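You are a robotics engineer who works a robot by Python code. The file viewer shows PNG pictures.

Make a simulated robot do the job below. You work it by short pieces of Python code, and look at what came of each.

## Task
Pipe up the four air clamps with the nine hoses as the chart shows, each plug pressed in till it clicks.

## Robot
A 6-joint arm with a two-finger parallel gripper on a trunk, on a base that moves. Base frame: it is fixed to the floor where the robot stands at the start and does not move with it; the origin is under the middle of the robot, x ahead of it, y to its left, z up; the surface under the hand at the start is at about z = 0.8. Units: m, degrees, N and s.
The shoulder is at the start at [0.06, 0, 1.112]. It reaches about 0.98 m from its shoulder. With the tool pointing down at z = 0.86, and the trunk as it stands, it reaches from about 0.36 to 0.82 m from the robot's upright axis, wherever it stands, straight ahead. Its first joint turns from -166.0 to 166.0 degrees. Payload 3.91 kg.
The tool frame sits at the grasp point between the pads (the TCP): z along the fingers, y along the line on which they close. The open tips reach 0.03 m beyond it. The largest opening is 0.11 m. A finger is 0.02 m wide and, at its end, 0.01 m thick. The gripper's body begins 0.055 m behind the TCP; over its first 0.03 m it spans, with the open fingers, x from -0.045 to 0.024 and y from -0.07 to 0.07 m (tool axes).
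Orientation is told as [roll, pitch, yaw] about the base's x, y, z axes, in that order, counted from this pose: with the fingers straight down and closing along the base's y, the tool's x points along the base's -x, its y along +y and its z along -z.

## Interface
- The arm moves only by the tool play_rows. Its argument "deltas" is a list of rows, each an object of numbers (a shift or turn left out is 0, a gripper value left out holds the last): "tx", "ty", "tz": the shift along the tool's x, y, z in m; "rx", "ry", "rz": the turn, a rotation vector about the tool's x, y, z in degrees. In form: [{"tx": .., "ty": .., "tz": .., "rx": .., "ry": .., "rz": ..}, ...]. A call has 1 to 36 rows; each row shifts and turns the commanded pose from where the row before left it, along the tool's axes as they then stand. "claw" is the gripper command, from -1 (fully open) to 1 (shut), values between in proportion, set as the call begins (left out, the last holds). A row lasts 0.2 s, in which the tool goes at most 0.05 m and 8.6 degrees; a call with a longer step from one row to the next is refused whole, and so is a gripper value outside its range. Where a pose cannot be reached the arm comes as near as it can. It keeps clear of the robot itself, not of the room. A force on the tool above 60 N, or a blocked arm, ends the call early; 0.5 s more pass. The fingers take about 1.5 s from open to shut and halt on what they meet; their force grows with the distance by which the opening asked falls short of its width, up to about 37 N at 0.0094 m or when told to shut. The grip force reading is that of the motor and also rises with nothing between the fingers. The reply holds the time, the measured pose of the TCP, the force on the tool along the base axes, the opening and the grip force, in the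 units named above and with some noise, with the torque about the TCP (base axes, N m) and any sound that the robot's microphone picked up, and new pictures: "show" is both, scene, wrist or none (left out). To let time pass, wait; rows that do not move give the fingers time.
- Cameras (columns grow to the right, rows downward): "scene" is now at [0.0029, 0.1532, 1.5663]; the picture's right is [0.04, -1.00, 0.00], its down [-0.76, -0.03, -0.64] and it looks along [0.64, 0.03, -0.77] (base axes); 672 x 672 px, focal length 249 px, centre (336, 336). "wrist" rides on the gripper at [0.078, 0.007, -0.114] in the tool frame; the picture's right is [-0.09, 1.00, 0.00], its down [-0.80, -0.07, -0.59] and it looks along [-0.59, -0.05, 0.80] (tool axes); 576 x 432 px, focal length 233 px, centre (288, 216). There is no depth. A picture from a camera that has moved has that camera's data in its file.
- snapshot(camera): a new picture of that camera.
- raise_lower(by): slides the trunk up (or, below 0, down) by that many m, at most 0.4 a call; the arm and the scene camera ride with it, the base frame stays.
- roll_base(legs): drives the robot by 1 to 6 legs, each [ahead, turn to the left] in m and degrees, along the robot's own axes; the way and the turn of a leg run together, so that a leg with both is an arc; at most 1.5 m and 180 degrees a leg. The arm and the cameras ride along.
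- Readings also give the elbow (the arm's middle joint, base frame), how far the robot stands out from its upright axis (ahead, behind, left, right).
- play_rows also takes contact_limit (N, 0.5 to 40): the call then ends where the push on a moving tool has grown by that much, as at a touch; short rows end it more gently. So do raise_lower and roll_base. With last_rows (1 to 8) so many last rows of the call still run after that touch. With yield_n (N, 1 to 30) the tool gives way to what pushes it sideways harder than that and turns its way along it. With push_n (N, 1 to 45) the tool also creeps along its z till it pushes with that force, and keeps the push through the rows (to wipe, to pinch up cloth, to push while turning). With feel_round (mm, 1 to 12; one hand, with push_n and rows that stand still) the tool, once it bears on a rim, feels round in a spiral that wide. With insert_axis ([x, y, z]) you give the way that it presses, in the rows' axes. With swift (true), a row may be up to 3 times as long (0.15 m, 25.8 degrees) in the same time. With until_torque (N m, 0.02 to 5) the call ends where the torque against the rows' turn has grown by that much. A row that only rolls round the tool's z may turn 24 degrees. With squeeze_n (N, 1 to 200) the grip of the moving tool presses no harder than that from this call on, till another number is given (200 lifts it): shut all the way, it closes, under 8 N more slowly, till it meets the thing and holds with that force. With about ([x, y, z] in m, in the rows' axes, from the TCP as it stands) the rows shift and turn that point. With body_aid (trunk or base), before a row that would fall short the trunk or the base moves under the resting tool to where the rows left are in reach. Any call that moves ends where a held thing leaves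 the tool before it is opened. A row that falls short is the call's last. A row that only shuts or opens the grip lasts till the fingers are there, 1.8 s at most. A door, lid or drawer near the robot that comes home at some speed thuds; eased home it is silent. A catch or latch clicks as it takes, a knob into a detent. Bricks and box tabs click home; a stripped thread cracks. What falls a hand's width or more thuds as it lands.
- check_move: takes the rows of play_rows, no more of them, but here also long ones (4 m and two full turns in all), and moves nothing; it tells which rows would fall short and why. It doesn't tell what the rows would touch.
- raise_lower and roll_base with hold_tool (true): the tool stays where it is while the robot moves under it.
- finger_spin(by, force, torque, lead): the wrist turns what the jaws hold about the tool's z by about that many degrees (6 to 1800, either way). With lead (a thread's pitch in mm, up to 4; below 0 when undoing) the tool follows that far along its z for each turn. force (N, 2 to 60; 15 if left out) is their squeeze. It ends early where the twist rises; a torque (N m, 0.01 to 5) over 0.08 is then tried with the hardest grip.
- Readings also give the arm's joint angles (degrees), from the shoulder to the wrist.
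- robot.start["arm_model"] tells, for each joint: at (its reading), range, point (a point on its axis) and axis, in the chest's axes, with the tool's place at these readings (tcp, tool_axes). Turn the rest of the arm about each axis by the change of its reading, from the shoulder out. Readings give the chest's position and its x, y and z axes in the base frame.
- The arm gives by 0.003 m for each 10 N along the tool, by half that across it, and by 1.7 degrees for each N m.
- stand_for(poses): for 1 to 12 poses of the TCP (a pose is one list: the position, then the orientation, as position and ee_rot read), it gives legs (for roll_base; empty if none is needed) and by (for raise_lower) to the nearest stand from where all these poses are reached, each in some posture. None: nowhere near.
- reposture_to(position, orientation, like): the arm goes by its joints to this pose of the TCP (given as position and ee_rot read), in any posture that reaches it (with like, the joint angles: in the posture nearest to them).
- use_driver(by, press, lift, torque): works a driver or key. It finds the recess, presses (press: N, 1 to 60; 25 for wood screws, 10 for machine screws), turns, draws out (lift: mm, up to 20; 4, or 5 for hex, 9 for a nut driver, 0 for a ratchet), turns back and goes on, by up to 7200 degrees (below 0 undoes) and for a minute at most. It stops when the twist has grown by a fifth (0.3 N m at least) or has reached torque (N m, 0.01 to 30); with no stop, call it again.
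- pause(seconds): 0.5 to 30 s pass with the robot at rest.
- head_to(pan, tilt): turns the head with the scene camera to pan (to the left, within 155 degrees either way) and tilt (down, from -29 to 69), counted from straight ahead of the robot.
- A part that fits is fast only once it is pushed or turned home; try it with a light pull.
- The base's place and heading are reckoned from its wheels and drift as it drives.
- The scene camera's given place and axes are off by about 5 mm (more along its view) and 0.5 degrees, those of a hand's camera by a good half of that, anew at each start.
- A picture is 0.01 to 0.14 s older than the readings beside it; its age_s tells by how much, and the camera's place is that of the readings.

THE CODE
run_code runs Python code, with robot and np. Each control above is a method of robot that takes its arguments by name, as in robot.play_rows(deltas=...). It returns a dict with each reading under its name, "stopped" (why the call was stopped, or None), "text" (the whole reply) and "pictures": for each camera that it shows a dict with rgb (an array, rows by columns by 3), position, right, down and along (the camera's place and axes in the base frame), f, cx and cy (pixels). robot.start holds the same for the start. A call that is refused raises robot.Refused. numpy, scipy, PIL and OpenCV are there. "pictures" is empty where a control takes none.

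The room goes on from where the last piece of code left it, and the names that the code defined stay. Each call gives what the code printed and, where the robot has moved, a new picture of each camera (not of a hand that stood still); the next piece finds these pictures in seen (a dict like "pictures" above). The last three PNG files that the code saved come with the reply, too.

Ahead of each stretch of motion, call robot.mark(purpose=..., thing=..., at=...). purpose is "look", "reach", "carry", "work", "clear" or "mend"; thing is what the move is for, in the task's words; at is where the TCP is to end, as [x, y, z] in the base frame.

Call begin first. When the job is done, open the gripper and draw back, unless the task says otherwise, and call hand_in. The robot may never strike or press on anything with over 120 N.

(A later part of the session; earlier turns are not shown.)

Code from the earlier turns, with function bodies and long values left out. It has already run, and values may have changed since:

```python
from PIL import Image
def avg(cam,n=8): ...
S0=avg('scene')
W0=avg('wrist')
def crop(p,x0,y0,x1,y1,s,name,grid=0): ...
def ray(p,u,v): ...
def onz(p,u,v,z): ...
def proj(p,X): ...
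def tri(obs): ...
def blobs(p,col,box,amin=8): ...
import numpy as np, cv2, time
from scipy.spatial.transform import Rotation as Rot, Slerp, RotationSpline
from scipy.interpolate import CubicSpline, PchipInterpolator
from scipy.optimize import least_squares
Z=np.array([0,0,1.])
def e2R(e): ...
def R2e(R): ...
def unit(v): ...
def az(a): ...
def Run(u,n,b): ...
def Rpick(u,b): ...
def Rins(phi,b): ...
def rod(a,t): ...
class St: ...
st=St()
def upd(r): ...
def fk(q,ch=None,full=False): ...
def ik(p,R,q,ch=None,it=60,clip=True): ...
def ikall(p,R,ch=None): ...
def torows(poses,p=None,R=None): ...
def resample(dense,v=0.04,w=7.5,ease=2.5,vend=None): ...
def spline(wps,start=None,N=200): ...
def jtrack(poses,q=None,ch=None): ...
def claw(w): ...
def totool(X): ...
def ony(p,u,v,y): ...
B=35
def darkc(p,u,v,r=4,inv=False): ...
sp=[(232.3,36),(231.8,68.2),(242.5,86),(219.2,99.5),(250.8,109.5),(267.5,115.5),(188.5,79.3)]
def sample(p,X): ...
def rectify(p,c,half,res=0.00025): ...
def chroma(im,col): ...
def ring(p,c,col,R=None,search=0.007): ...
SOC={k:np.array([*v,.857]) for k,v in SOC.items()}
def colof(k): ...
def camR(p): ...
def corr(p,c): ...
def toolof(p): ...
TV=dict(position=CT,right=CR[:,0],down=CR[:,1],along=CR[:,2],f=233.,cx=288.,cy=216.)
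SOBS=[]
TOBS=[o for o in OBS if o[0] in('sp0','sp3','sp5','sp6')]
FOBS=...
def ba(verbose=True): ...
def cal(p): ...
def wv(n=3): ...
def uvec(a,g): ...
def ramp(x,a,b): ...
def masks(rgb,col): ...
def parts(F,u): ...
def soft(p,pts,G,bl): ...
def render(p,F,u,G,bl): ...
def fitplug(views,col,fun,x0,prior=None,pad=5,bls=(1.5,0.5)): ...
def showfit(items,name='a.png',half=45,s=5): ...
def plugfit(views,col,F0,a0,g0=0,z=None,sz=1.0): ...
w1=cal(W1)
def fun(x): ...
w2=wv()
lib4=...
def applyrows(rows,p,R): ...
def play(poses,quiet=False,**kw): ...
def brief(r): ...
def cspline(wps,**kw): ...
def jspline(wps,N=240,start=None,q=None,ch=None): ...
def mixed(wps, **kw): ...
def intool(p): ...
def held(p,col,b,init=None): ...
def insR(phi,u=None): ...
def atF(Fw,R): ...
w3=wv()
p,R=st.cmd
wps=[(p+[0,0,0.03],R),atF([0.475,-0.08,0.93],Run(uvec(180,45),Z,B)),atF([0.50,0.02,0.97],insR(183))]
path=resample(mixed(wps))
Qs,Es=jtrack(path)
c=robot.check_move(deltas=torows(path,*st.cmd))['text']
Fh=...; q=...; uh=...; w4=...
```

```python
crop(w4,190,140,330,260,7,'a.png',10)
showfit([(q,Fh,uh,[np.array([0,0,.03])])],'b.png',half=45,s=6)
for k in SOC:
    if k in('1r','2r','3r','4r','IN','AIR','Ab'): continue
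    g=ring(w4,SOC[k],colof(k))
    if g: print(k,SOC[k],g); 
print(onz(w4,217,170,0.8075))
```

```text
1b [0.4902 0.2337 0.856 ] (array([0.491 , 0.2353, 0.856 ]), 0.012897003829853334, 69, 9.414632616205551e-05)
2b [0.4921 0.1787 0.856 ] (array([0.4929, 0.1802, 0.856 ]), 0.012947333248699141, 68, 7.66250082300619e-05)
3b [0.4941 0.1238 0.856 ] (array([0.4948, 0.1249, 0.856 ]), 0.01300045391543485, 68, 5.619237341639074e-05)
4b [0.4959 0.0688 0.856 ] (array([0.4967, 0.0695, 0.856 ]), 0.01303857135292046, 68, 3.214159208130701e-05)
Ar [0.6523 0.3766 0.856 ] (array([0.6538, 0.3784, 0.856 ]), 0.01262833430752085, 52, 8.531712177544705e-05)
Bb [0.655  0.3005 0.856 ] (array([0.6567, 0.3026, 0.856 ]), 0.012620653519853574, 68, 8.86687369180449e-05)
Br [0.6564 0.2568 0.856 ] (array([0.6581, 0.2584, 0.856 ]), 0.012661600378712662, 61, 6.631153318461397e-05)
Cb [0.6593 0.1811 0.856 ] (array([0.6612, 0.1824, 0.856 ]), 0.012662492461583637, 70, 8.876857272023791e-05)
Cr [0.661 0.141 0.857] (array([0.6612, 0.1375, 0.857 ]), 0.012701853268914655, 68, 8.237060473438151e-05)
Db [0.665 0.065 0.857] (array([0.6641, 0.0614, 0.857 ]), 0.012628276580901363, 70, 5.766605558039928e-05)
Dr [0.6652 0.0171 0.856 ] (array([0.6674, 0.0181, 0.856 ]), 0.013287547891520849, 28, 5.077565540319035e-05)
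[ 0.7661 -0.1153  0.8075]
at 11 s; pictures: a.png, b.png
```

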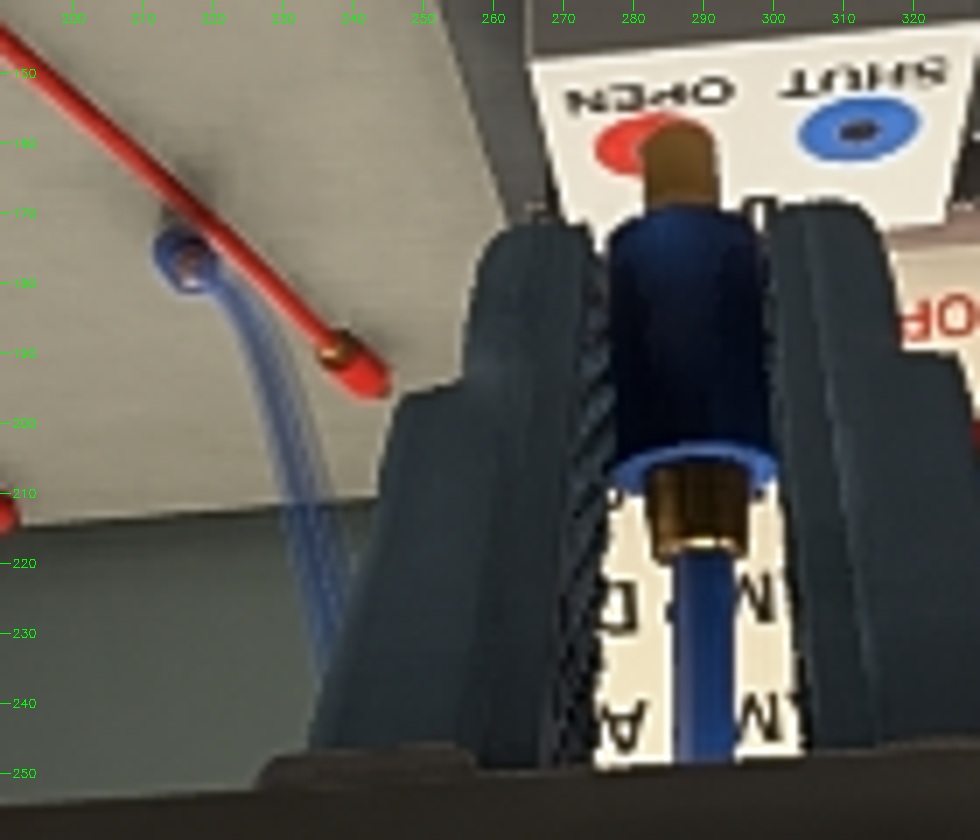

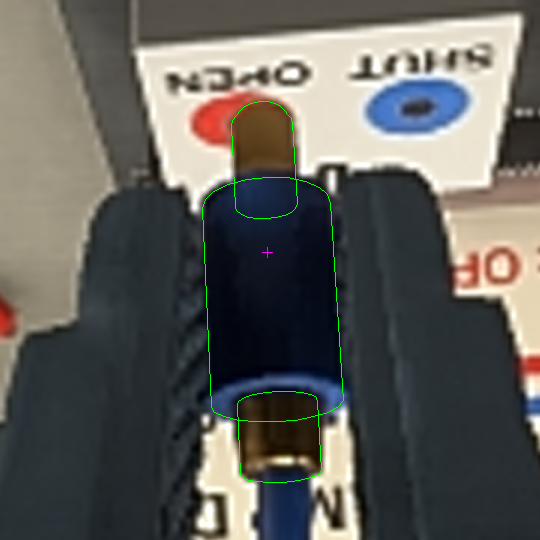

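```python
ims=[]
for i in range(6):
    a=robot.snapshot(camera='wrist')['pictures']['wrist']; b=robot.snapshot(camera='scene')['pictures']['scene']; ims.append((a,b))
t1=np.hstack([cv2.resize(a['rgb'][150:250,190:260],None,fx=3,fy=3,interpolation=cv2.INTER_CUBIC) for a,b in ims])
t2=np.hstack([cv2.resize(b['rgb'][285:335,380:415],None,fx=6,fy=6,interpolation=cv2.INTER_CUBIC) for a,b in ims])
Image.fromarray(np.vstack([t1,t2])).save('a.png')
```

```text
at 13 s; pictures: a.png
```

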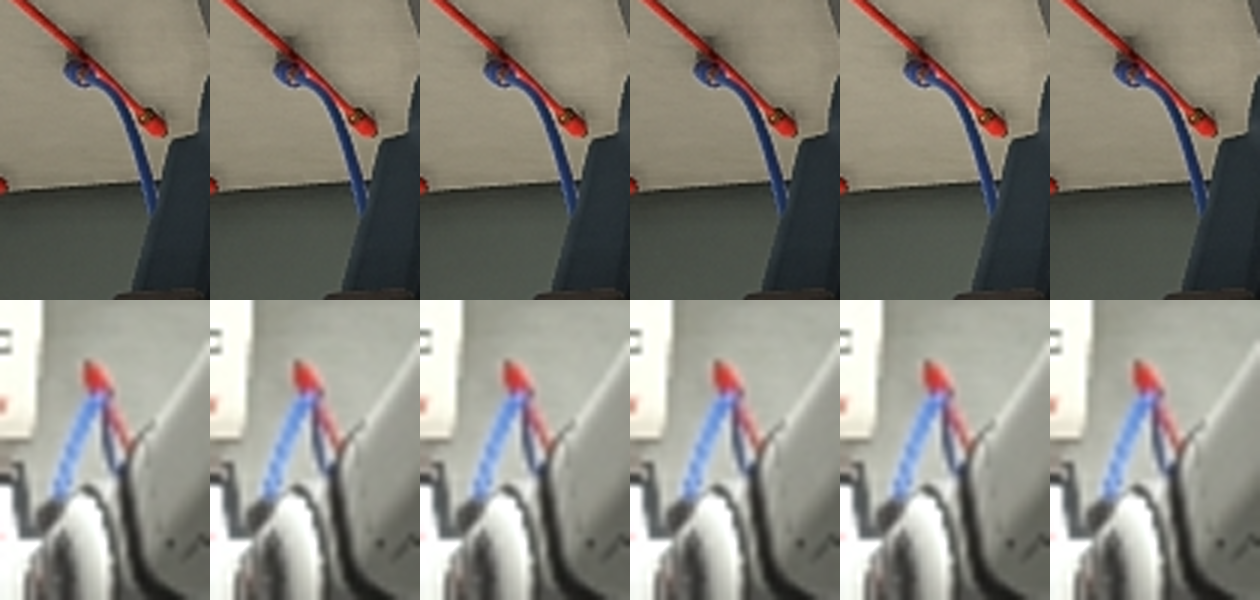

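```python
w5=wv(); s5=avg('scene',4)
crop(w5,195,150,265,250,9,'a.png',5); crop(s5,378,285,418,330,20,'b.png',5)
Fw=w5['tp']+w5['tR']@np.array([0.0032,0,0.0362]); print(Fw,w5['position'])
for a in [(213,174),(222,177),(228,183),(233,195),(237,208),(240,220)]:
    o,d=ray(w5,*a); print(a,[(np.round(o+d*t,3).tolist(),np.round(proj(s5,o+d*t),1).tolist()) for t in (0.3,0.35,0.4,0.45)])
```

```text
[0.4996 0.0183 0.9699] [0.3557 0.0165 1.046 ]
(213, 174) [([0.607, -0.07, 0.906], [405.2, 327.5]), ([0.649, -0.084, 0.883], [406.2, 323.4]), ([0.691, -0.098, 0.86], [407.1, 319.8]), ([0.733, -0.113, 0.837], [407.9, 316.4])]
(222, 177) [([0.611, -0.06, 0.909], [402.5, 326.0]), ([0.654, -0.073, 0.886], [403.1, 321.8]), ([0.697, -0.085, 0.863], [403.8, 318.0]), ([0.739, -0.098, 0.84], [404.3, 314.5])]
(228, 183) [([0.616, -0.054, 0.915], [400.9, 323.7]), ([0.66, -0.065, 0.893], [401.4, 319.3]), ([0.703, -0.077, 0.871], [401.9, 315.3]), ([0.747, -0.089, 0.85], [402.3, 311.6])]
(233, 195) [([0.624, -0.049, 0.928], [400.1, 319.6]), ([0.668, -0.06, 0.909], [400.5, 314.7]), ([0.713, -0.071, 0.889], [400.9, 310.2]), ([0.758, -0.082, 0.87], [401.2, 306.1])]
(237, 208) [([0.631, -0.046, 0.943], [399.7, 315.2]), ([0.676, -0.056, 0.926], [400.1, 309.7]), ([0.722, -0.067, 0.909], [400.4, 304.7]), ([0.768, -0.077, 0.892], [400.7, 300.2])]
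(240, 220) [([0.636, -0.043, 0.958], [399.6, 311.2]), ([0.683, -0.053, 0.943], [399.9, 305.2]), ([0.73, -0.063, 0.928], [400.3, 299.7]), ([0.776, -0.073, 0.914], [400.6, 294.7])]
at 13 s; pictures: a.png, b.png
```

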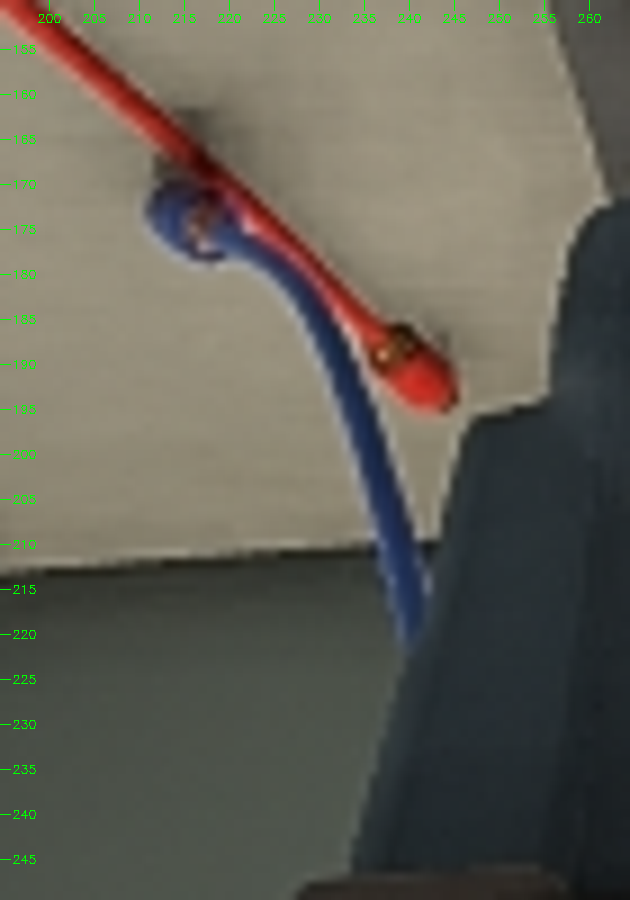

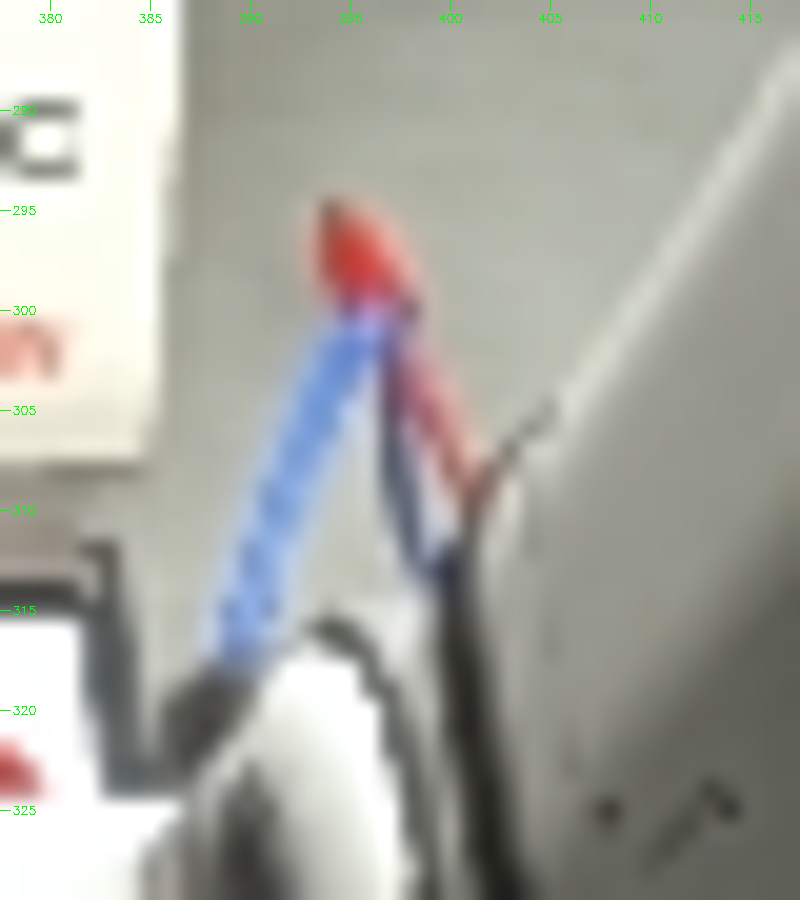

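```python
def addview(w,keys,nmin=45):
    for k in keys:
        g=ring(w,SOC[k],colof(k))
        if g and g[2]>=nmin and g[3]<0.00012: SOBS.append((k,w['raw'],proj(w,g[0])+0))
addview(w5,['1b','2b','3b','4b','Ar','Bb','Br','Cb','Cr','Db'])
# table marks in the views at the grasp
for i,s in enumerate(sp):
    if i not in(0,3,5,6): continue
    o=[o for o in TOBS if o[0]=='sp%d'%i][1]; X=onz(w1,*o[2],0.799); qv=proj(w2,X)
    if 10<qv[0]<560 and qv[1]<240:
        b=darkc(w2,*qv,5); print(i,qv,b)
        if b[2]>8 and np.hypot(*(qv-b[:2]))<4: TOBS.append(('sp%d'%i,w2['raw'],b[:2]))
def ba(verbose=True):
    ks=sorted({o[0] for o in SOBS}); ts=sorted({o[0] for o in TOBS})
    x0=np.r_[np.zeros(6),0,0,.857,.798,0.03,0.0095,0,np.concatenate([SOC[k][:2] for k in ks]),np.concatenate([[onz(o[1],*o[2],.798)[:2] for o in TOBS if o[0]==t][0] for t in ts])]
    def res(x):
        c=x[:6]; dpp=x[6:8]; zs,zt,fz,fx,fy=x[8:13]; S=dict(zip(ks,x[13:13+2*len(ks)].reshape(-1,2))); T=dict(zip(ts,x[13+2*len(ks):].reshape(-1,2))); r=[]
        for k,p,uv in SOBS: r+=list((proj(corr(p,c),[*S[k],zs])+dpp-uv)/0.3)
        for k,p,uv in TOBS: r+=list((proj(corr(p,c),[*T[k],zt])+dpp-uv)/0.4)
        for uv,s,y in FOBS: r+=list((proj(corr(TV,c),[s*fx,y+np.sign(y)*fy,fz])+dpp-uv)/0.7)
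        r+=list(c[:3]/0.003)+list(c[3:]/0.005)+list((dpp+0.5)/0.01)+[(fz-0.03)/0.001,(fx-0.0095)/0.001,fy/0.0007,(zt-0.8)/0.001]
        for a,b in('1r','4r'),('1b','4b'): r.append((np.linalg.norm(S[a]-S[b])-0.165)/0.0003)
        r.append((np.linalg.norm(S['4r']-S['4b'])-0.05)/0.0003);r.append((np.linalg.norm(S['1r']-S['1b'])-0.05)/0.0003)
        r.append((np.linalg.norm(S['Ar']-S['Dr'])-0.36)/0.0005)
        return np.array(r)
    f=least_squares(res,x0,x_scale=np.r_[[1e-3]*6,1,1,[1e-3]*(len(x0)-8)],loss='soft_l1'); x=f.x
    sd=np.sqrt(np.diag(np.linalg.inv(f.jac.T@f.jac)))
    if verbose: print('c',x[:6],'pp',x[6:8],'zs,zt,fz,fx,fy',x[8:13],'\nsd',sd[:13],'\nres',np.round(f.fun,1))
    return x,ks
x,ks=ba()
for i,k in enumerate(ks): print(k,x[13+2*i:15+2*i],end='; ')
```

```text
0 [184.3073 109.0815] (185.53921661895166, 106.99107292283786, 13.619169235229492)
3 [137.891  211.5485] (139.06595193464898, 209.31582009208574, 13.002767562866211)
5 [252.6868 227.5142] (247.28329216938366, 224.89224293570967, 6.554271697998047)
6 [ 82.8427 184.3729] (83.69622411406573, 182.1126615905321, 23.706619262695312)
c [-0.0022  0.0004  0.004  -0.001   0.0007 -0.0013] pp [-0.4998 -0.5001] zs,zt,fz,fx,fy [0.857  0.7999 0.0302 0.0096 0.0013] 
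sd [0.0003 0.0004 0.0004 0.0013 0.0009 0.0013 0.01   0.01   0.0003 0.0006 0.0008 0.0002 0.0003] 
res [ 0.1  0.3  0.  -0.   0.   0.  -1.5 -0.   0.4  0.4  0.2  0.2 -0.3 -0.2 -0.7 -0.3  0.   0.   0.7  0.4 -0.3  1.4 -0.3  1.1 -0.8  0.9 -0.7 -0.   0.3 -0.5 -0.2
 -0.2 -0.3 -0.7 -0.1 -0.2  0.2  0.2  0.8  0.9  0.3 -1.5  0.3 -1.2  0.6 -1.   0.  -0.   0.  -0.   0.3 -0.2  1.6 -2.1  0.4 -0.3  1.3 -3.5 -0.2  1.   0.  -0.4
 -0.2 -0.2  1.3 -2.9 -1.4  3.  -1.3  1.8 -0.6  2.7  0.5  0.1  0.9  0.1 -0.6  0.3 -1.6  1.9 -0.7  0.3 -0.2 -0.6  0.5  0.   1.1  0.1 -0.7  0.1  1.3 -0.2  0.1
 -0.3  0.  -0.   0.2  0.1  1.8 -0.1 -0.   0.1 -0.1  0.2 -0.6]
1b [0.4907 0.2333]; 1r [0.4406 0.2314]; 2b [0.4924 0.1784]; 2r [0.4423 0.1767]; 3b [0.4941 0.1233]; 3r [0.4441 0.1218]; 4b [0.4959 0.0683]; 4r [0.4459 0.0665]; Ar [0.6528 0.3761]; Bb [0.6562 0.3002]; Br [0.6574 0.2563]; Cb [0.66   0.1804]; Cr [0.6619 0.1362]; Db [0.6645 0.0599]; Dr [0.665  0.0166]; IN [0.4639 0.2872];
at 13 s; pictures: none, as the robot has not moved
```

```python
CC=x[:6].copy(); ZS=0.857
for i,k in enumerate(ks): SOC[k]=np.array([*x[13+2*i:15+2*i],ZS])
w3c=cal(w3['raw']); w3c['tp'],w3c['tR']=w3['tp'],w3['tR']; q,Fh,uh=held(w3c,'b',B)
S=SOC['3b']; Ri=insR(192)
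path=resample(mixed([atF(S+[0.003,-0.03,0.065],insR(190)),atF(S+[0,0,0.022],Ri)]),v=0.03)
r=play(path); w6=wv(); s6=avg('scene',4)
q,Fh2,uh2=held(w6,'b',B); g=ring(w6,S,'b'); print(g)
Fw=w6['tp']+w6['tR']@Fh2; uw=w6['tR']@uh2; print(Fw,uw)
showfit([(w6,Fw,uw,[g[0],Fw+uw*0.022])],half=55,s=6); crop(s6,330,270,460,400,6,'b.png',10)
```

```text
held: ahead of tips 7.6 mm, x [-0.4  0.2 -0.   1.3 -0.5] F [ 0.0038 -0.0001  0.0366] err 0.147
joint min [-17.  13. 144.  -4. -30.  -0.] max [ -2.  30. 145.   6. -13.   4.] end [-17.  30. 144.   6. -30.  -0.]
t 14.7 p [0.477, 0.1184, 0.9101] err [ 1.1 -0.9 -0.6] [ 0.2  0.1 -0.2] F [0.0, -0.1, -0.5] T [0.04, 0.04, -0.01] w 0.0146 36.9 q [-17  30 144   5 -30   1] | stop: None | {}
held: ahead of tips 8.0 mm, x [ 0.3 -2.7  0.1  4.   0.4] F [0.0023 0.0002 0.0384] err 0.194
(array([0.495 , 0.1232, 0.857 ]), 0.01299892259169741, 38, 9.475800962902188e-05)
[0.4967 0.1218 0.8783] [-0.0522  0.013  -0.9986]
at 15 s; pictures: scene, wrist, a.png, b.png
```

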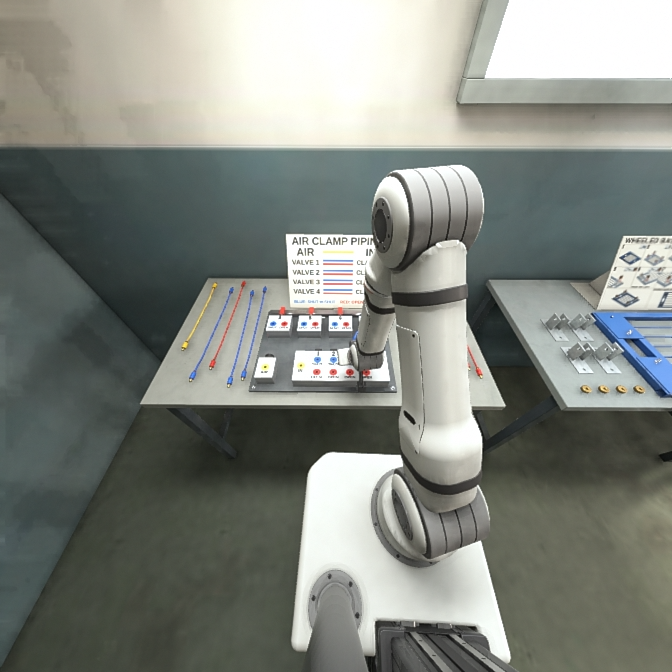

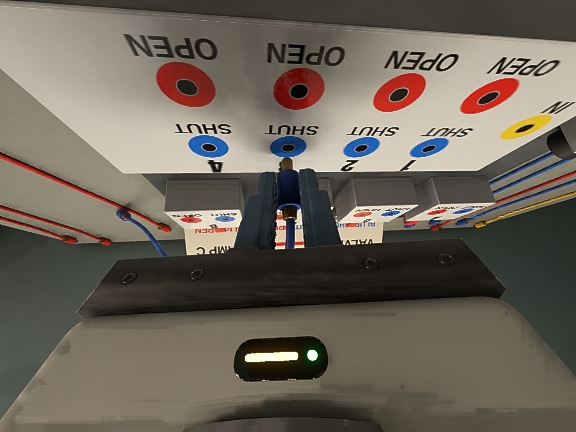

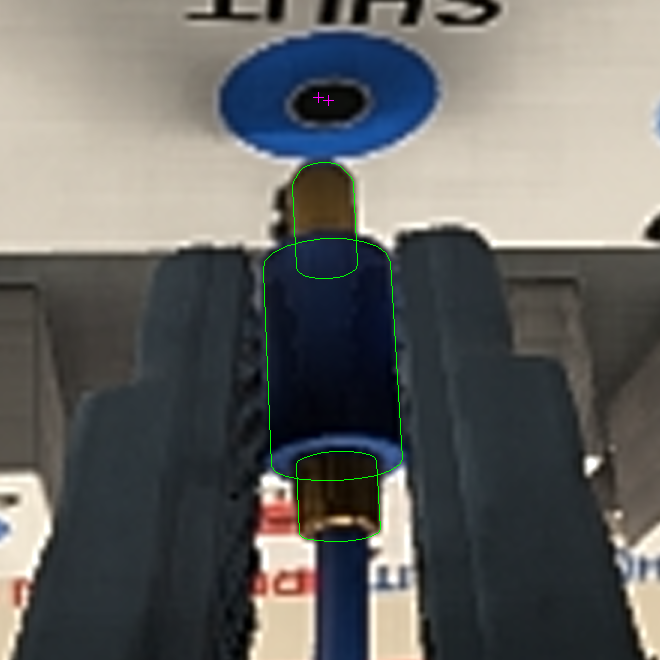

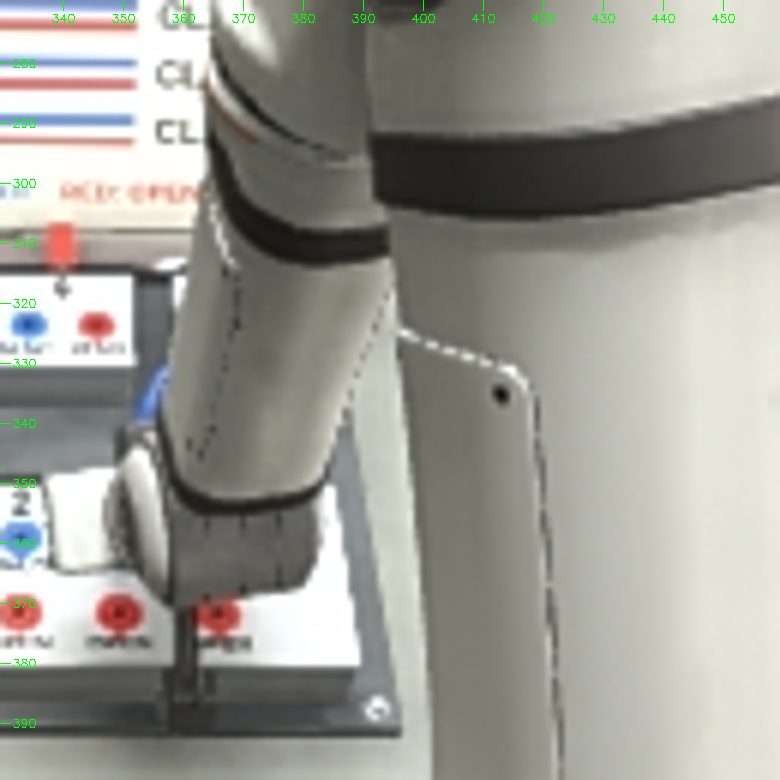

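```python
q,Fh,uh=held(w3c,'b',B)
tipw=w6['tp']+w6['tR']@(Fh+0.012*uh); print('tip',tipw,'axis',w6['tR']@uh)
for k in('4b','2b','3r','4r','2r'): gg=ring(w6,SOC[k],colof(k)); print(k,gg[0]-SOC[k],gg[1:])
d=g[0]-tipw; print(d)
robot.mark(purpose='work',thing='press the blue plug into valve 3 SHUT',at=list(atF(S,Ri)[0]))
p,R=st.cmd
path=cspline([(p+[d[0],d[1],d[2]+0.003],R),(p+[d[0],d[1],d[2]-0.013],R)],v=0.004,ease=1.5)
r=play(path,contact_limit=6)
w7=wv(); print('F height',(w7['tp']+w7['tR']@Fh)-S); print(r['text'])
showfit([(w7,w7['tp']+w7['tR']@Fh,w7['tR']@uh,[g[0]])],half=55,s=6)
```

```text
held: ahead of tips 7.6 mm, x [-0.4  0.2 -0.   1.3 -0.5] F [ 0.0038 -0.0001  0.0366] err 0.147
tip [0.4945 0.121  0.8669] axis [-0.0024  0.0059 -1.    ]
4b [ 0.0008 -0.0005  0.    ] (0.012936558702814486, 69, 3.699607668916291e-05)
2b [ 0.0009 -0.      0.    ] (0.012833688868376224, 69, 8.49833215544344e-05)
3r [ 0.0005 -0.0001  0.    ] (0.013092010338930687, 47, 4.0907804515303084e-05)
4r [ 0.0004 -0.0001  0.    ] (0.01315915412803114, 49, 1.6629253171541666e-05)
2r [0.0007 0.0002 0.    ] (0.01304995906562072, 69, 4.0756960148800175e-05)
[ 0.0005  0.0021 -0.0099]
t 16.3 p [0.4772, 0.1205, 0.899] err [0. 0. 0.] [0. 0. 0.] F [1.0, -3.3, 0.4] T [-0.09, 0.01, -0.02] w 0.0146 36.7 q [-18  32 143   5 -32   0] | stop: stopped in row 6: the force on the tool changed by as much as was asked; the commanded pose now lies on the row's line, as far along as the tool got | {'stopped in row 6': "the force on the tool changed by as much as was asked; the commanded pose now lies on the row's line, as far along as the tool got"}
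F height [ 0.0006 -0.0003  0.0111]
clock: 16.3
position: [0.4772, 0.1205, 0.899]
ee_rot: [0.7, -36.2, 11.4]
contact_force: [1.0, -3.3, 0.4]
torque: [-0.09, 0.01, -0.02]
grip_width: 0.0146
grasp_force: 36.7
joint angles: [-17.5, 32.3, 0.0, 143.1, 5.4, -31.6, 0.3]
elbow: [0.2931, 0.0745, 1.4301]
joints allow a turn about the tool's z of: [170.0, -170.0]
trunk travel left (down, up): [-0.537, 0.073]
robot x, y, heading: [-0.0006, 0.0014, -0.1]
stands out: [0.505, 0.26, 0.263, 0.263]
chest position: [0.0005, -0.0012, 1.1117]
chest axes: [[1.0, 0.0, -0.0002], [0.0, 1.0, 0.0002], [0.0002, -0.0002, 1.0]]
head pan, tilt: [2.3, 49.9]
stopped in row 6: the force on the tool changed by as much as was asked; the commanded pose now lies on the row's line, as far along as the tool got
at 16 s; pictures: scene, wrist, a.png
```

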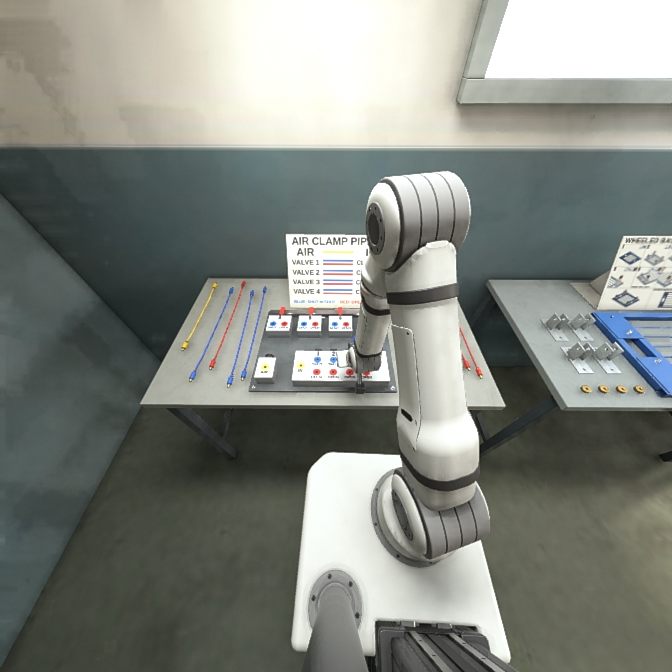

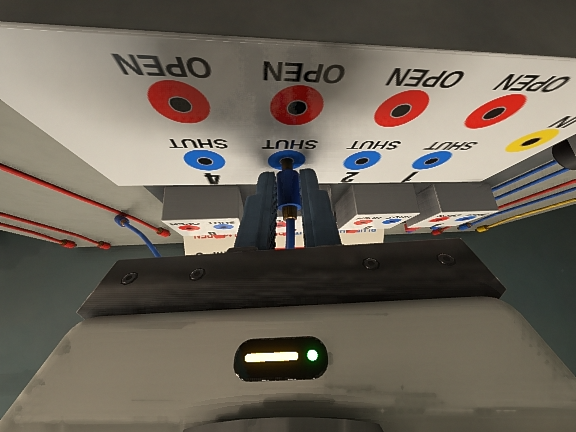

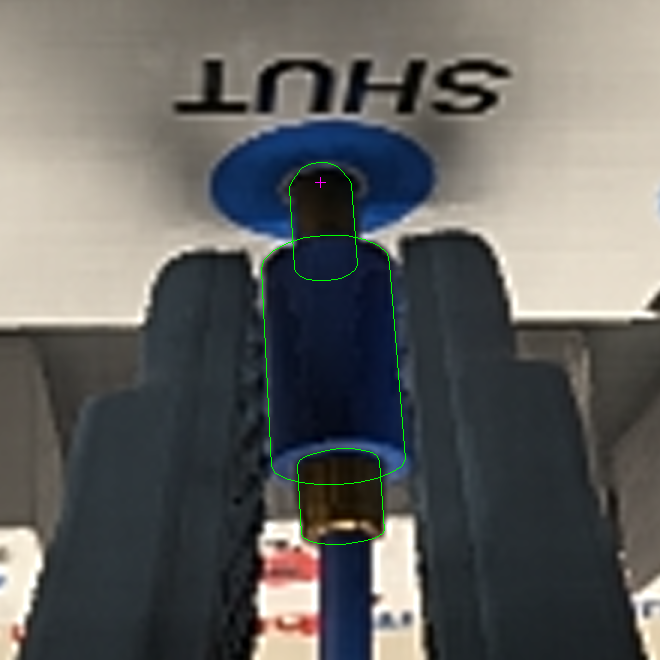

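```python
ax=st.R.T@(-Z)
r=upd(robot.play_rows(deltas=[{}]*10,push_n=18,feel_round=2,insert_axis=[float(a) for a in ax])); print(r['text'])
w8=wv(); print('F height',(w8['tp']+w8['tR']@Fh)-S)
showfit([(w8,w8['tp']+w8['tR']@Fh,w8['tR']@uh,[g[0]])],half=55,s=6)
```

```text
clock: 20.1
position: [0.4753, 0.1211, 0.8879]
ee_rot: [1.8, -39.3, 11.2]
contact_force: [-2.5, -0.6, 2.4]
mean force: [-0.54, -2.1, 7.17]
torque: [-0.02, 0.12, -0.02]
grip_width: 0.0146
grasp_force: 36.9
joint angles: [-16.8, 35.4, 0.0, 144.2, 2.7, -38.9, 2.2]
elbow: [0.3118, 0.0749, 1.4162]
joints allow a turn about the tool's z of: [170.0, -170.0]
the tool went since the first touch: [-0.0016, -0.0011, -0.009]
trunk travel left (down, up): [-0.537, 0.073]
robot x, y, heading: [-0.0006, 0.0014, -0.1]
stands out: [0.505, 0.26, 0.263, 0.263]
chest position: [0.0, -0.001, 1.1114]
chest axes: [[1.0, 0.0, 0.0003], [0.0, 1.0, 0.0], [-0.0003, 0.0, 1.0]]
head pan, tilt: [2.3, 49.9]
heard: snap
stopped in row 10: it sank and bears again, or is held from two sides; the commanded pose is now the measured one
F height [ 0.0003 -0.0014  0.0007]
at 20 s; pictures: scene, wrist, a.png
```

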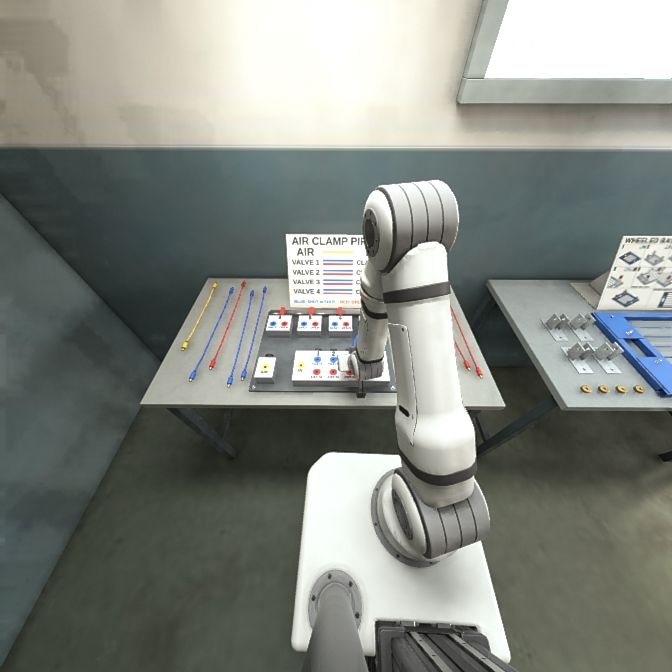

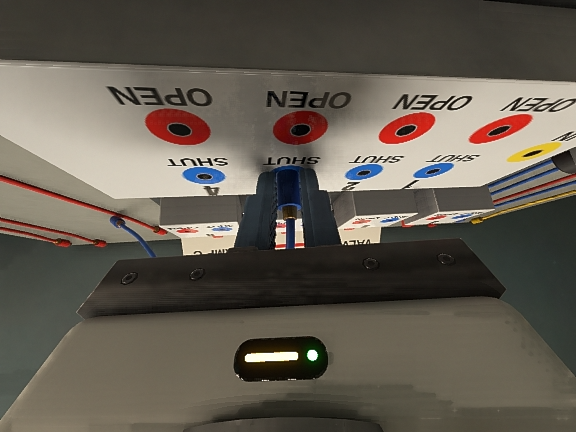

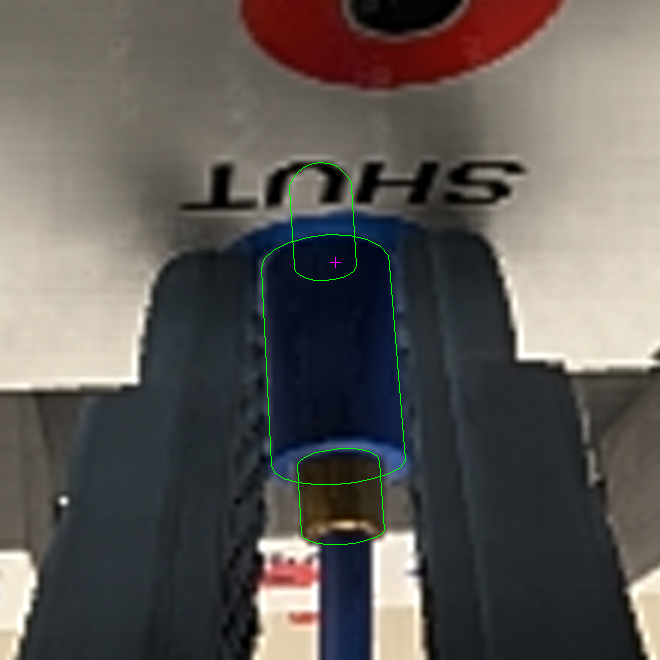

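```python
st.cmd=(st.p.copy(),st.R.copy()); p,R=st.cmd
robot.mark(purpose='work',thing='light pull on the blue plug in valve 3 SHUT',at=list(p+[0,0,0.002]))
r=play([(p+[0,0,0.001],R),(p+[0,0,0.002],R),(p+[0,0,0.002],R),(p+[0,0,0.002],R)],contact_limit=10)
w9=wv(); print('F height',(w9['tp']+w9['tR']@Fh)-S)
crop(w9,90,190,200,270,8,'a.png',10)
print(onz(w9,113,217,0.806))
```

```text
t 21.0 p [0.4754, 0.1211, 0.8879] err [ 0.1  0.  -2. ] [-0.   0.1  0. ] F [-3.1, -0.6, -2.1] T [-0.05, 0.21, 0.01] w 0.0146 37.4 q [-17  35 144   3 -39   2] | stop: None | {'mean force': [-2.8, -0.77, -2.46]}
F height [ 0.0013 -0.0005  0.0008]
[ 0.7694 -0.1301  0.806 ]
at 21 s; pictures: scene, wrist, a.png
```

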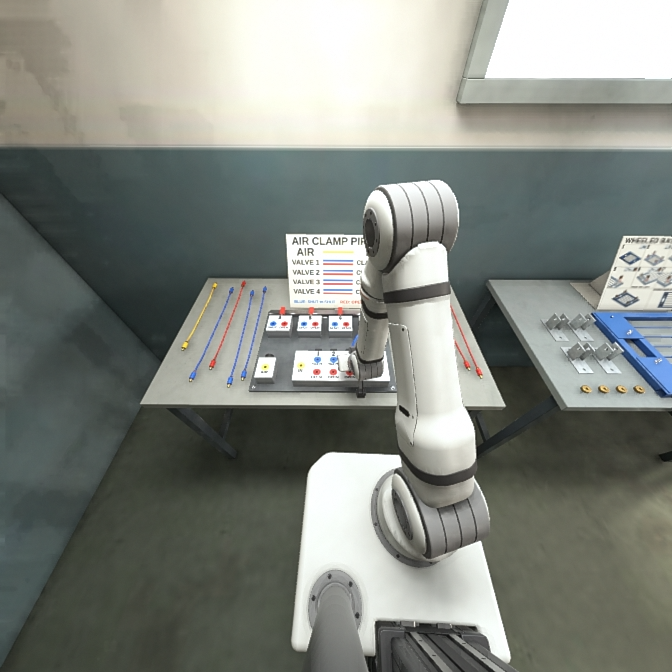

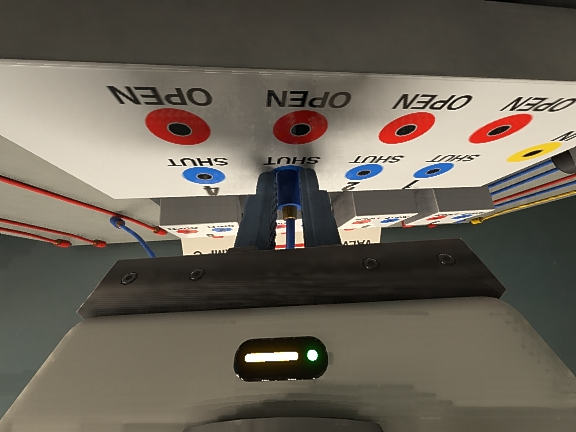

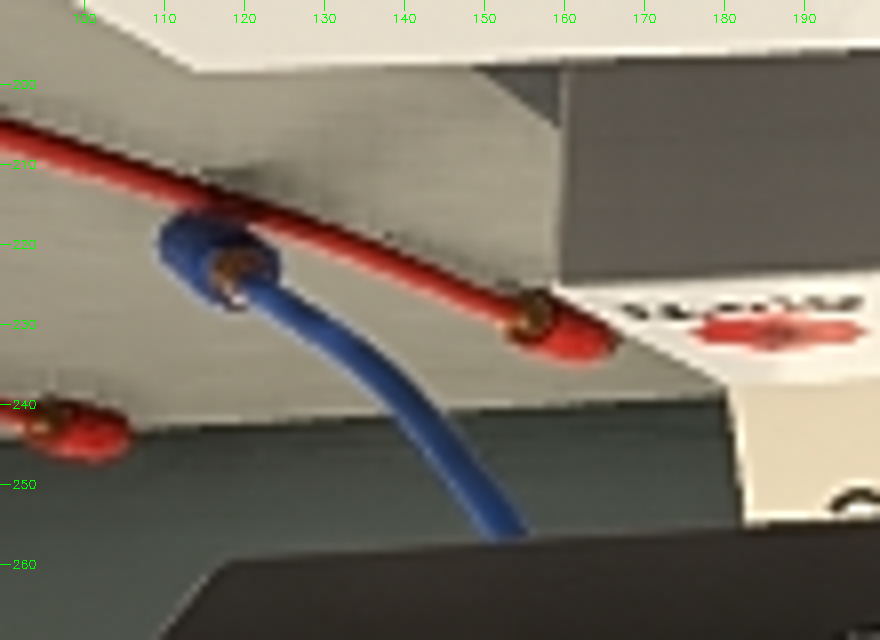

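```python
w0=cal(W0)
# scene camera correction from the sockets
sobs={'1r':(316.29,371.5),'2r':(332.71,371.5),'3r':(349.41,371.82),'4r':(365.95,371.86),'1b':(317.17,359.2),'2b':(333,359.5),'3b':(349,359.5),'4b':(364.84,359.38),'IN':(300.5,365.17),'Ar':(283.9,323.43),'Br':(314.73,323.5),'Dr':(376.61,323.96),'Bb':(303.5,323.5),'Cb':(334.38,323.57),'Cr':(345.64,323.68),'Db':(365.19,323.9)}
def scal(p,c=None):
    q=corr(p,SC if c is None else c); q['cx']=335.5;q['cy']=335.5; return q
f=least_squares(lambda c:np.r_[np.concatenate([(proj(scal(S0,c),SOC[k])-v)/0.2 for k,v in sobs.items()]),(proj(scal(S0,c),[0.4861+0.012,-0.1059-0.002,0.8075])-[412.4,367])/0.4,c[:3]/[.005,.005,.008],c[3:]/0.009],np.zeros(6),x_scale=1e-3)
SC=f.x; print(SC,np.abs(f.fun).max()); s0=scal(S0)
SOC['AIR']=onz(s0,264.54,366.85,ZS); SOC['Ab']=onz(s0,272.64,323.32,ZS); print(SOC['AIR'],SOC['Ab'])
print('lever D far top',tri([(s0,368.3,307),(w0,360,234)]),'lever B',tri([(s0,311.5,307),(w0,470,224)]))
print('chart base',tri([(s0,385.2,307.3),(w0,323,238)]),tri([(s0,290,307),(w0,498.5,223)]))
for n,a in dict(vb=[(389.5,380.5),(385.3,351),(295,350.5),(291.7,380)],air=[(255.5,377),(274,377.3),(276,357),(258.5,357)],A=[(265.8,330),(290,330.3),(292,315),(268.5,315)],D=[(383.7,330.3),(381.5,315.5),(359,315.5),(359.3,330.3)]).items(): print(n,[np.round(onz(s0,*x,ZS)[:2],3).tolist() for x in a])
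print('table',[np.round(onz(s0,*x,.8)[:2],3).tolist() for x in [(140,404),(208,278),(450,279),(505,405.5)]])
F0=onz(w9,114,219,0.818); print(F0)
Ff,uf=plugfit([w9,w6],'b',F0,-45,25); showfit([(w9,Ff,uf,[]),(w6,Ff,uf,[])],half=25,s=8)
```

```text
[-0.0003 -0.0003 -0.0025  0.0005  0.0041  0.0011] 3.242250549858028
[0.4525 0.4077 0.857 ] [0.6524 0.4202 0.857 ]
lever D far top (array([0.7686, 0.0424, 0.8487]), [0.0005, 0.0005]) lever B (array([0.7626, 0.2804, 0.8456]), [0.0005, 0.0005])
chart base (array([ 0.8031, -0.0362,  0.8168]), [0.0002, 0.0002]) (array([0.7982, 0.3818, 0.8082]), [0.0005, 0.0005])
vb [[0.416, -0.008], [0.535, -0.006], [0.525, 0.315], [0.406, 0.309]]
air [[0.412, 0.429], [0.414, 0.368], [0.494, 0.377], [0.492, 0.438]]
A [[0.617, 0.439], [0.619, 0.347], [0.701, 0.352], [0.697, 0.446]]
D [[0.633, -0.009], [0.712, -0.007], [0.708, 0.083], [0.629, 0.084]]
table [[0.331, 0.803], [0.999, 0.825], [1.039, -0.383], [0.37, -0.389]]
[ 0.739 -0.112  0.818]
plug F [ 0.838  -0.1625  0.792 ] az -27.3 dip 14.8 err 0.223
at 21 s; pictures: a.png
```

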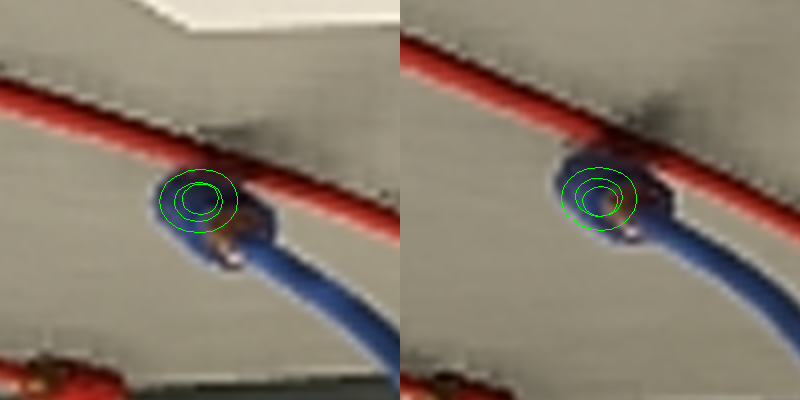

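```python
lib5=r'''
def boxpts(x0,x1,y0,y1,z0,z1,d=0.012):
    g=[np.linspace(a,b,max(2,int(np.ceil((b-a)/d))+1)) for a,b in((x0,x1),(y0,y1),(z0,z1))]
    P=np.stack(np.meshgrid(*g),-1).reshape(-1,3); lo=np.array([x0,y0,z0]);hi=np.array([x1,y1,z1])
    return P[(np.isclose(P,lo)|np.isclose(P,hi)).any(1)]
def handboxes(w):
    h=w/2
    return dict(f1=(-.01,.01,h,h+.011,.012,.03),f2=(-.01,.01,-h-.011,-h,.012,.03),g1=(-.011,.011,h,h+.02,-.055,.012),g2=(-.011,.011,-h-.02,-h,-.055,.012),
      body=(-.045,.026,-.065,.065,-.115,-.055),wrist=(-.045,.045,-.048,.048,-.25,-.115),cam=(.066,.108,-.013,.027,-.146,-.104),stem=(.04,.075,-.003,.017,-.14,-.12))
def sdbox(P,b):
    c=np.array([b[0]+b[1],b[2]+b[3],b[4]+b[5]])/2; h=np.array([b[1]-b[0],b[3]-b[2],b[5]-b[4]])/2
    q=np.abs(P-c)-h; return np.linalg.norm(np.maximum(q,0),axis=-1)+np.minimum(q.max(-1),0)
def bframe():
    ey=unit(SOC['1b']-SOC['4b']+SOC['Ar']-SOC['Dr']); ex=np.cross(ey,Z); o=SOC['4b'].copy(); o[2]=0; return o,np.column_stack([ex,ey,Z])
BOX=dict(valve=(-.083,.04,-.077,.245,.8,.857),air=(-.075,.022,.3,.375,.8,.857),plate=(-.097,.30,-.107,.40,.8,.809),bar=(.24,.285,-.09,.38,.8,.85),table=(-.15,.53,-.47,.75,.7,.8))
for i,n in enumerate('DCBA'): BOX[n]=(.133,.215,-.081+.12*i,.013+.12*i,.8,.857)
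PLUGGED=[]; HOSES={}
def clearance(poses,w,skip=(),show=True):
    o,Rb=bframe(); hb=handboxes(w); HP={k:boxpts(*b) for k,b in hb.items()}; best={}
    for i,(p,R) in enumerate(poses):
        for k,P in HP.items():
            Q=((P@R.T+p)-o)@Rb
            for n,b in BOX.items():
                d=sdbox(Q,b).min()
                if d<best.get((k,n),(9,))[0]: best[(k,n)]=(d,i)
            m=(Q[:,1]>-.13)&(Q[:,1]<.32)&(Q[:,2]<1.09)
            if m.any():
                d=((0.305+0.55*(Q[m,2]-.804)-Q[m,0])*0.876).min()
                if d<best.get((k,'chart'),(9,))[0]: best[(k,'chart')]=(d,i)
            for n in PLUGGED:
                if n in skip: continue
                d=sdbox((SOC[n]+np.outer([.005,.015,.025,.035],Z)-p)@R,hb[k]).min()-.0075
                if d<best.get((k,n),(9,))[0]: best[(k,n)]=(d,i)
            for n,H in HOSES.items():
                if n in skip: continue
                d=sdbox((H-p)@R,hb[k]).min()-.003
                if d<best.get((k,n),(9,))[0]: best[(k,n)]=(d,i)
    out=sorted([(round(float(v[0]*1e3)),k[0],k[1],v[1]) for k,v in best.items() if v[0]<0.015])
    if show: print('clear(mm,part,thing,row of %d):'%len(poses),out[:10])
    return out
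def atE(E,R): return (np.array(E)-0.03*R[:,2],R)
def Ecmd(): return st.cmd[0]+0.03*st.cmd[1][:,2]
def ok(path):
    for i in range(0,1):
        c=robot.check_move(deltas=torows(path,*st.cmd)[:36])['text']
    Qs,Es=jtrack(path); dq=np.abs(np.diff(np.vstack([st.q,Qs]),axis=0)).max(0)
    print(len(path),'rows;',c,'; max dq',np.round(dq),'ik err %.4f'%Es.max()); return c=='every row is in reach' and Es.max()<0.002
'''
open('lib5.py','w').write(lib5); exec(lib5)
PLUGGED.append('3b')
E=Ecmd(); Fg=np.array([0.76,-0.122,0.815]); ug=uvec(-40,25); B2=42; Rg=Rpick(ug,B2)
wps=[atE(E+[-0.018,-0.004,0.022],Rins(192,31)),atE([0.465,0.07,0.95],Rins(205,14)),atE([0.56,-0.09,1.0],Rins(265,0)),atE([0.72,-0.135,0.935],Run(uvec(-45,35),Z,B2))]
path=resample(mixed(wps)); ok(path); clearance(path,0.03)
print(ikall(*atE(Fg-0.008*ug,Rg)), ikall(*atE(SOC['Db']+[0,0,.008],Rins(-40,B2))))
```

```text
joint min [ -18.   16.   82.  -11.  -39. -136.] max [ 10.  46. 144.  16.  48.   2.] end [   9.   46.   82.  -11.   42. -136.]
22 rows; every row is in reach ; max dq [ 4.  6.  4.  4. 15. 11.] ik err 0.0000
clear(mm,part,thing,row of 22): [(5, 'f2', '3b', 0), (7, 'g2', '3b', 0), (8, 'f2', 'valve', 0), (9, 'f1', 'valve', 0), (10, 'f1', '3b', 0), (12, 'g1', '3b', 0)]
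[array([   5.2576,   57.847 ,   81.9008,  -32.45  ,   24.4985, -117.3902]), array([  5.2567,  57.844 ,  81.9263, 147.4911, -24.4814,  62.6712])] [array([   3.1765,   71.6002,   50.1735, -156.3027,  -93.6804,   30.7062]), array([   3.1856,   71.6053,   50.1559,   23.7007,   93.6933, -149.2998])]
at 21 s; pictures: scene, wrist
```

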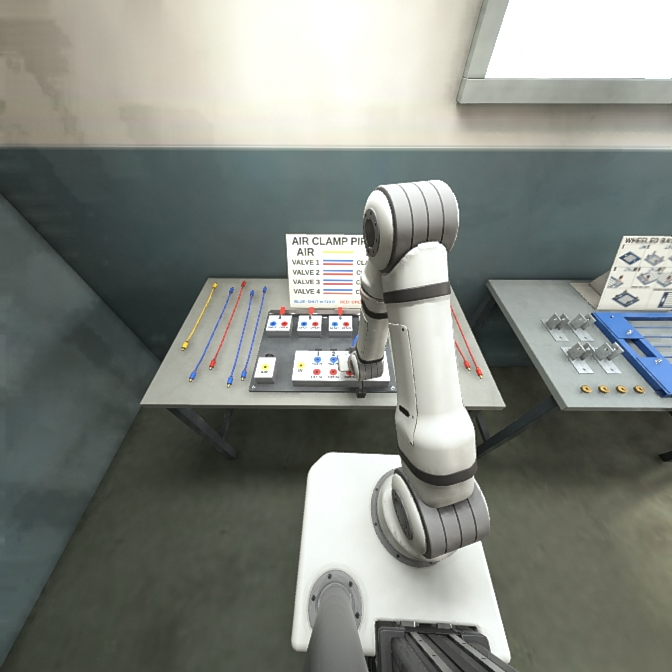

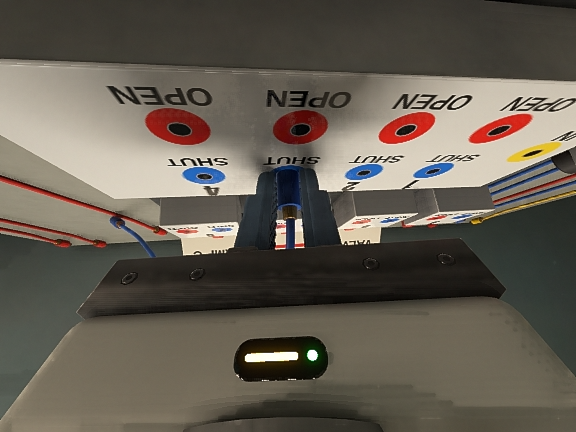

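```python
robot.mark(purpose='clear',thing='blue plug in valve 3 SHUT',at=list(wps[1][0]))
p,R=st.cmd
r=play([(p-[0,0,0.001],R)]*3,claw=claw(0.032))
robot.mark(purpose='reach',thing='free plug of the first blue hose',at=list(atE(Fg-0.008*ug,Rg)[0]))
wps3=wps[:2]+[atE([0.60,-0.12,0.99],Rins(275,2))]
path=resample(mixed(wps3))
r=play(path); w10=wv(); s10=scal(avg('scene',4)); crop(s10,310,280,440,390,7,'b.png',10)
```

```text
t 22.2 p [0.4768, 0.1199, 0.8882] err [ 1.5 -1.2 -0.7] [ 0.  -0.1  0.1] F [-0.4, -0.1, -0.5] T [0.01, -0.07, 0.0] w 0.0316 0.0 q [-17  35 144   3 -39   2] | stop: None | {'mean force': [-0.04, -0.23, -0.15]}
joint min [ -18.   16.   97.    2.  -39. -110.] max [ 13.  35. 144.  16.  51.   2.] end [  13.   32.   97.    2.   51. -110.]
t 26.2 p [0.602, -0.1232, 1.0175] err [ 1.9 -2.2 -2.5] [ 0.  -0.  -0.1] F [-0.5, 0.4, 0.2] T [0.02, 0.02, 0.01] w 0.0316 0.1 q [  14   33   97    2   51 -110] | stop: None | {}
at 26 s; pictures: scene, wrist, b.png
```

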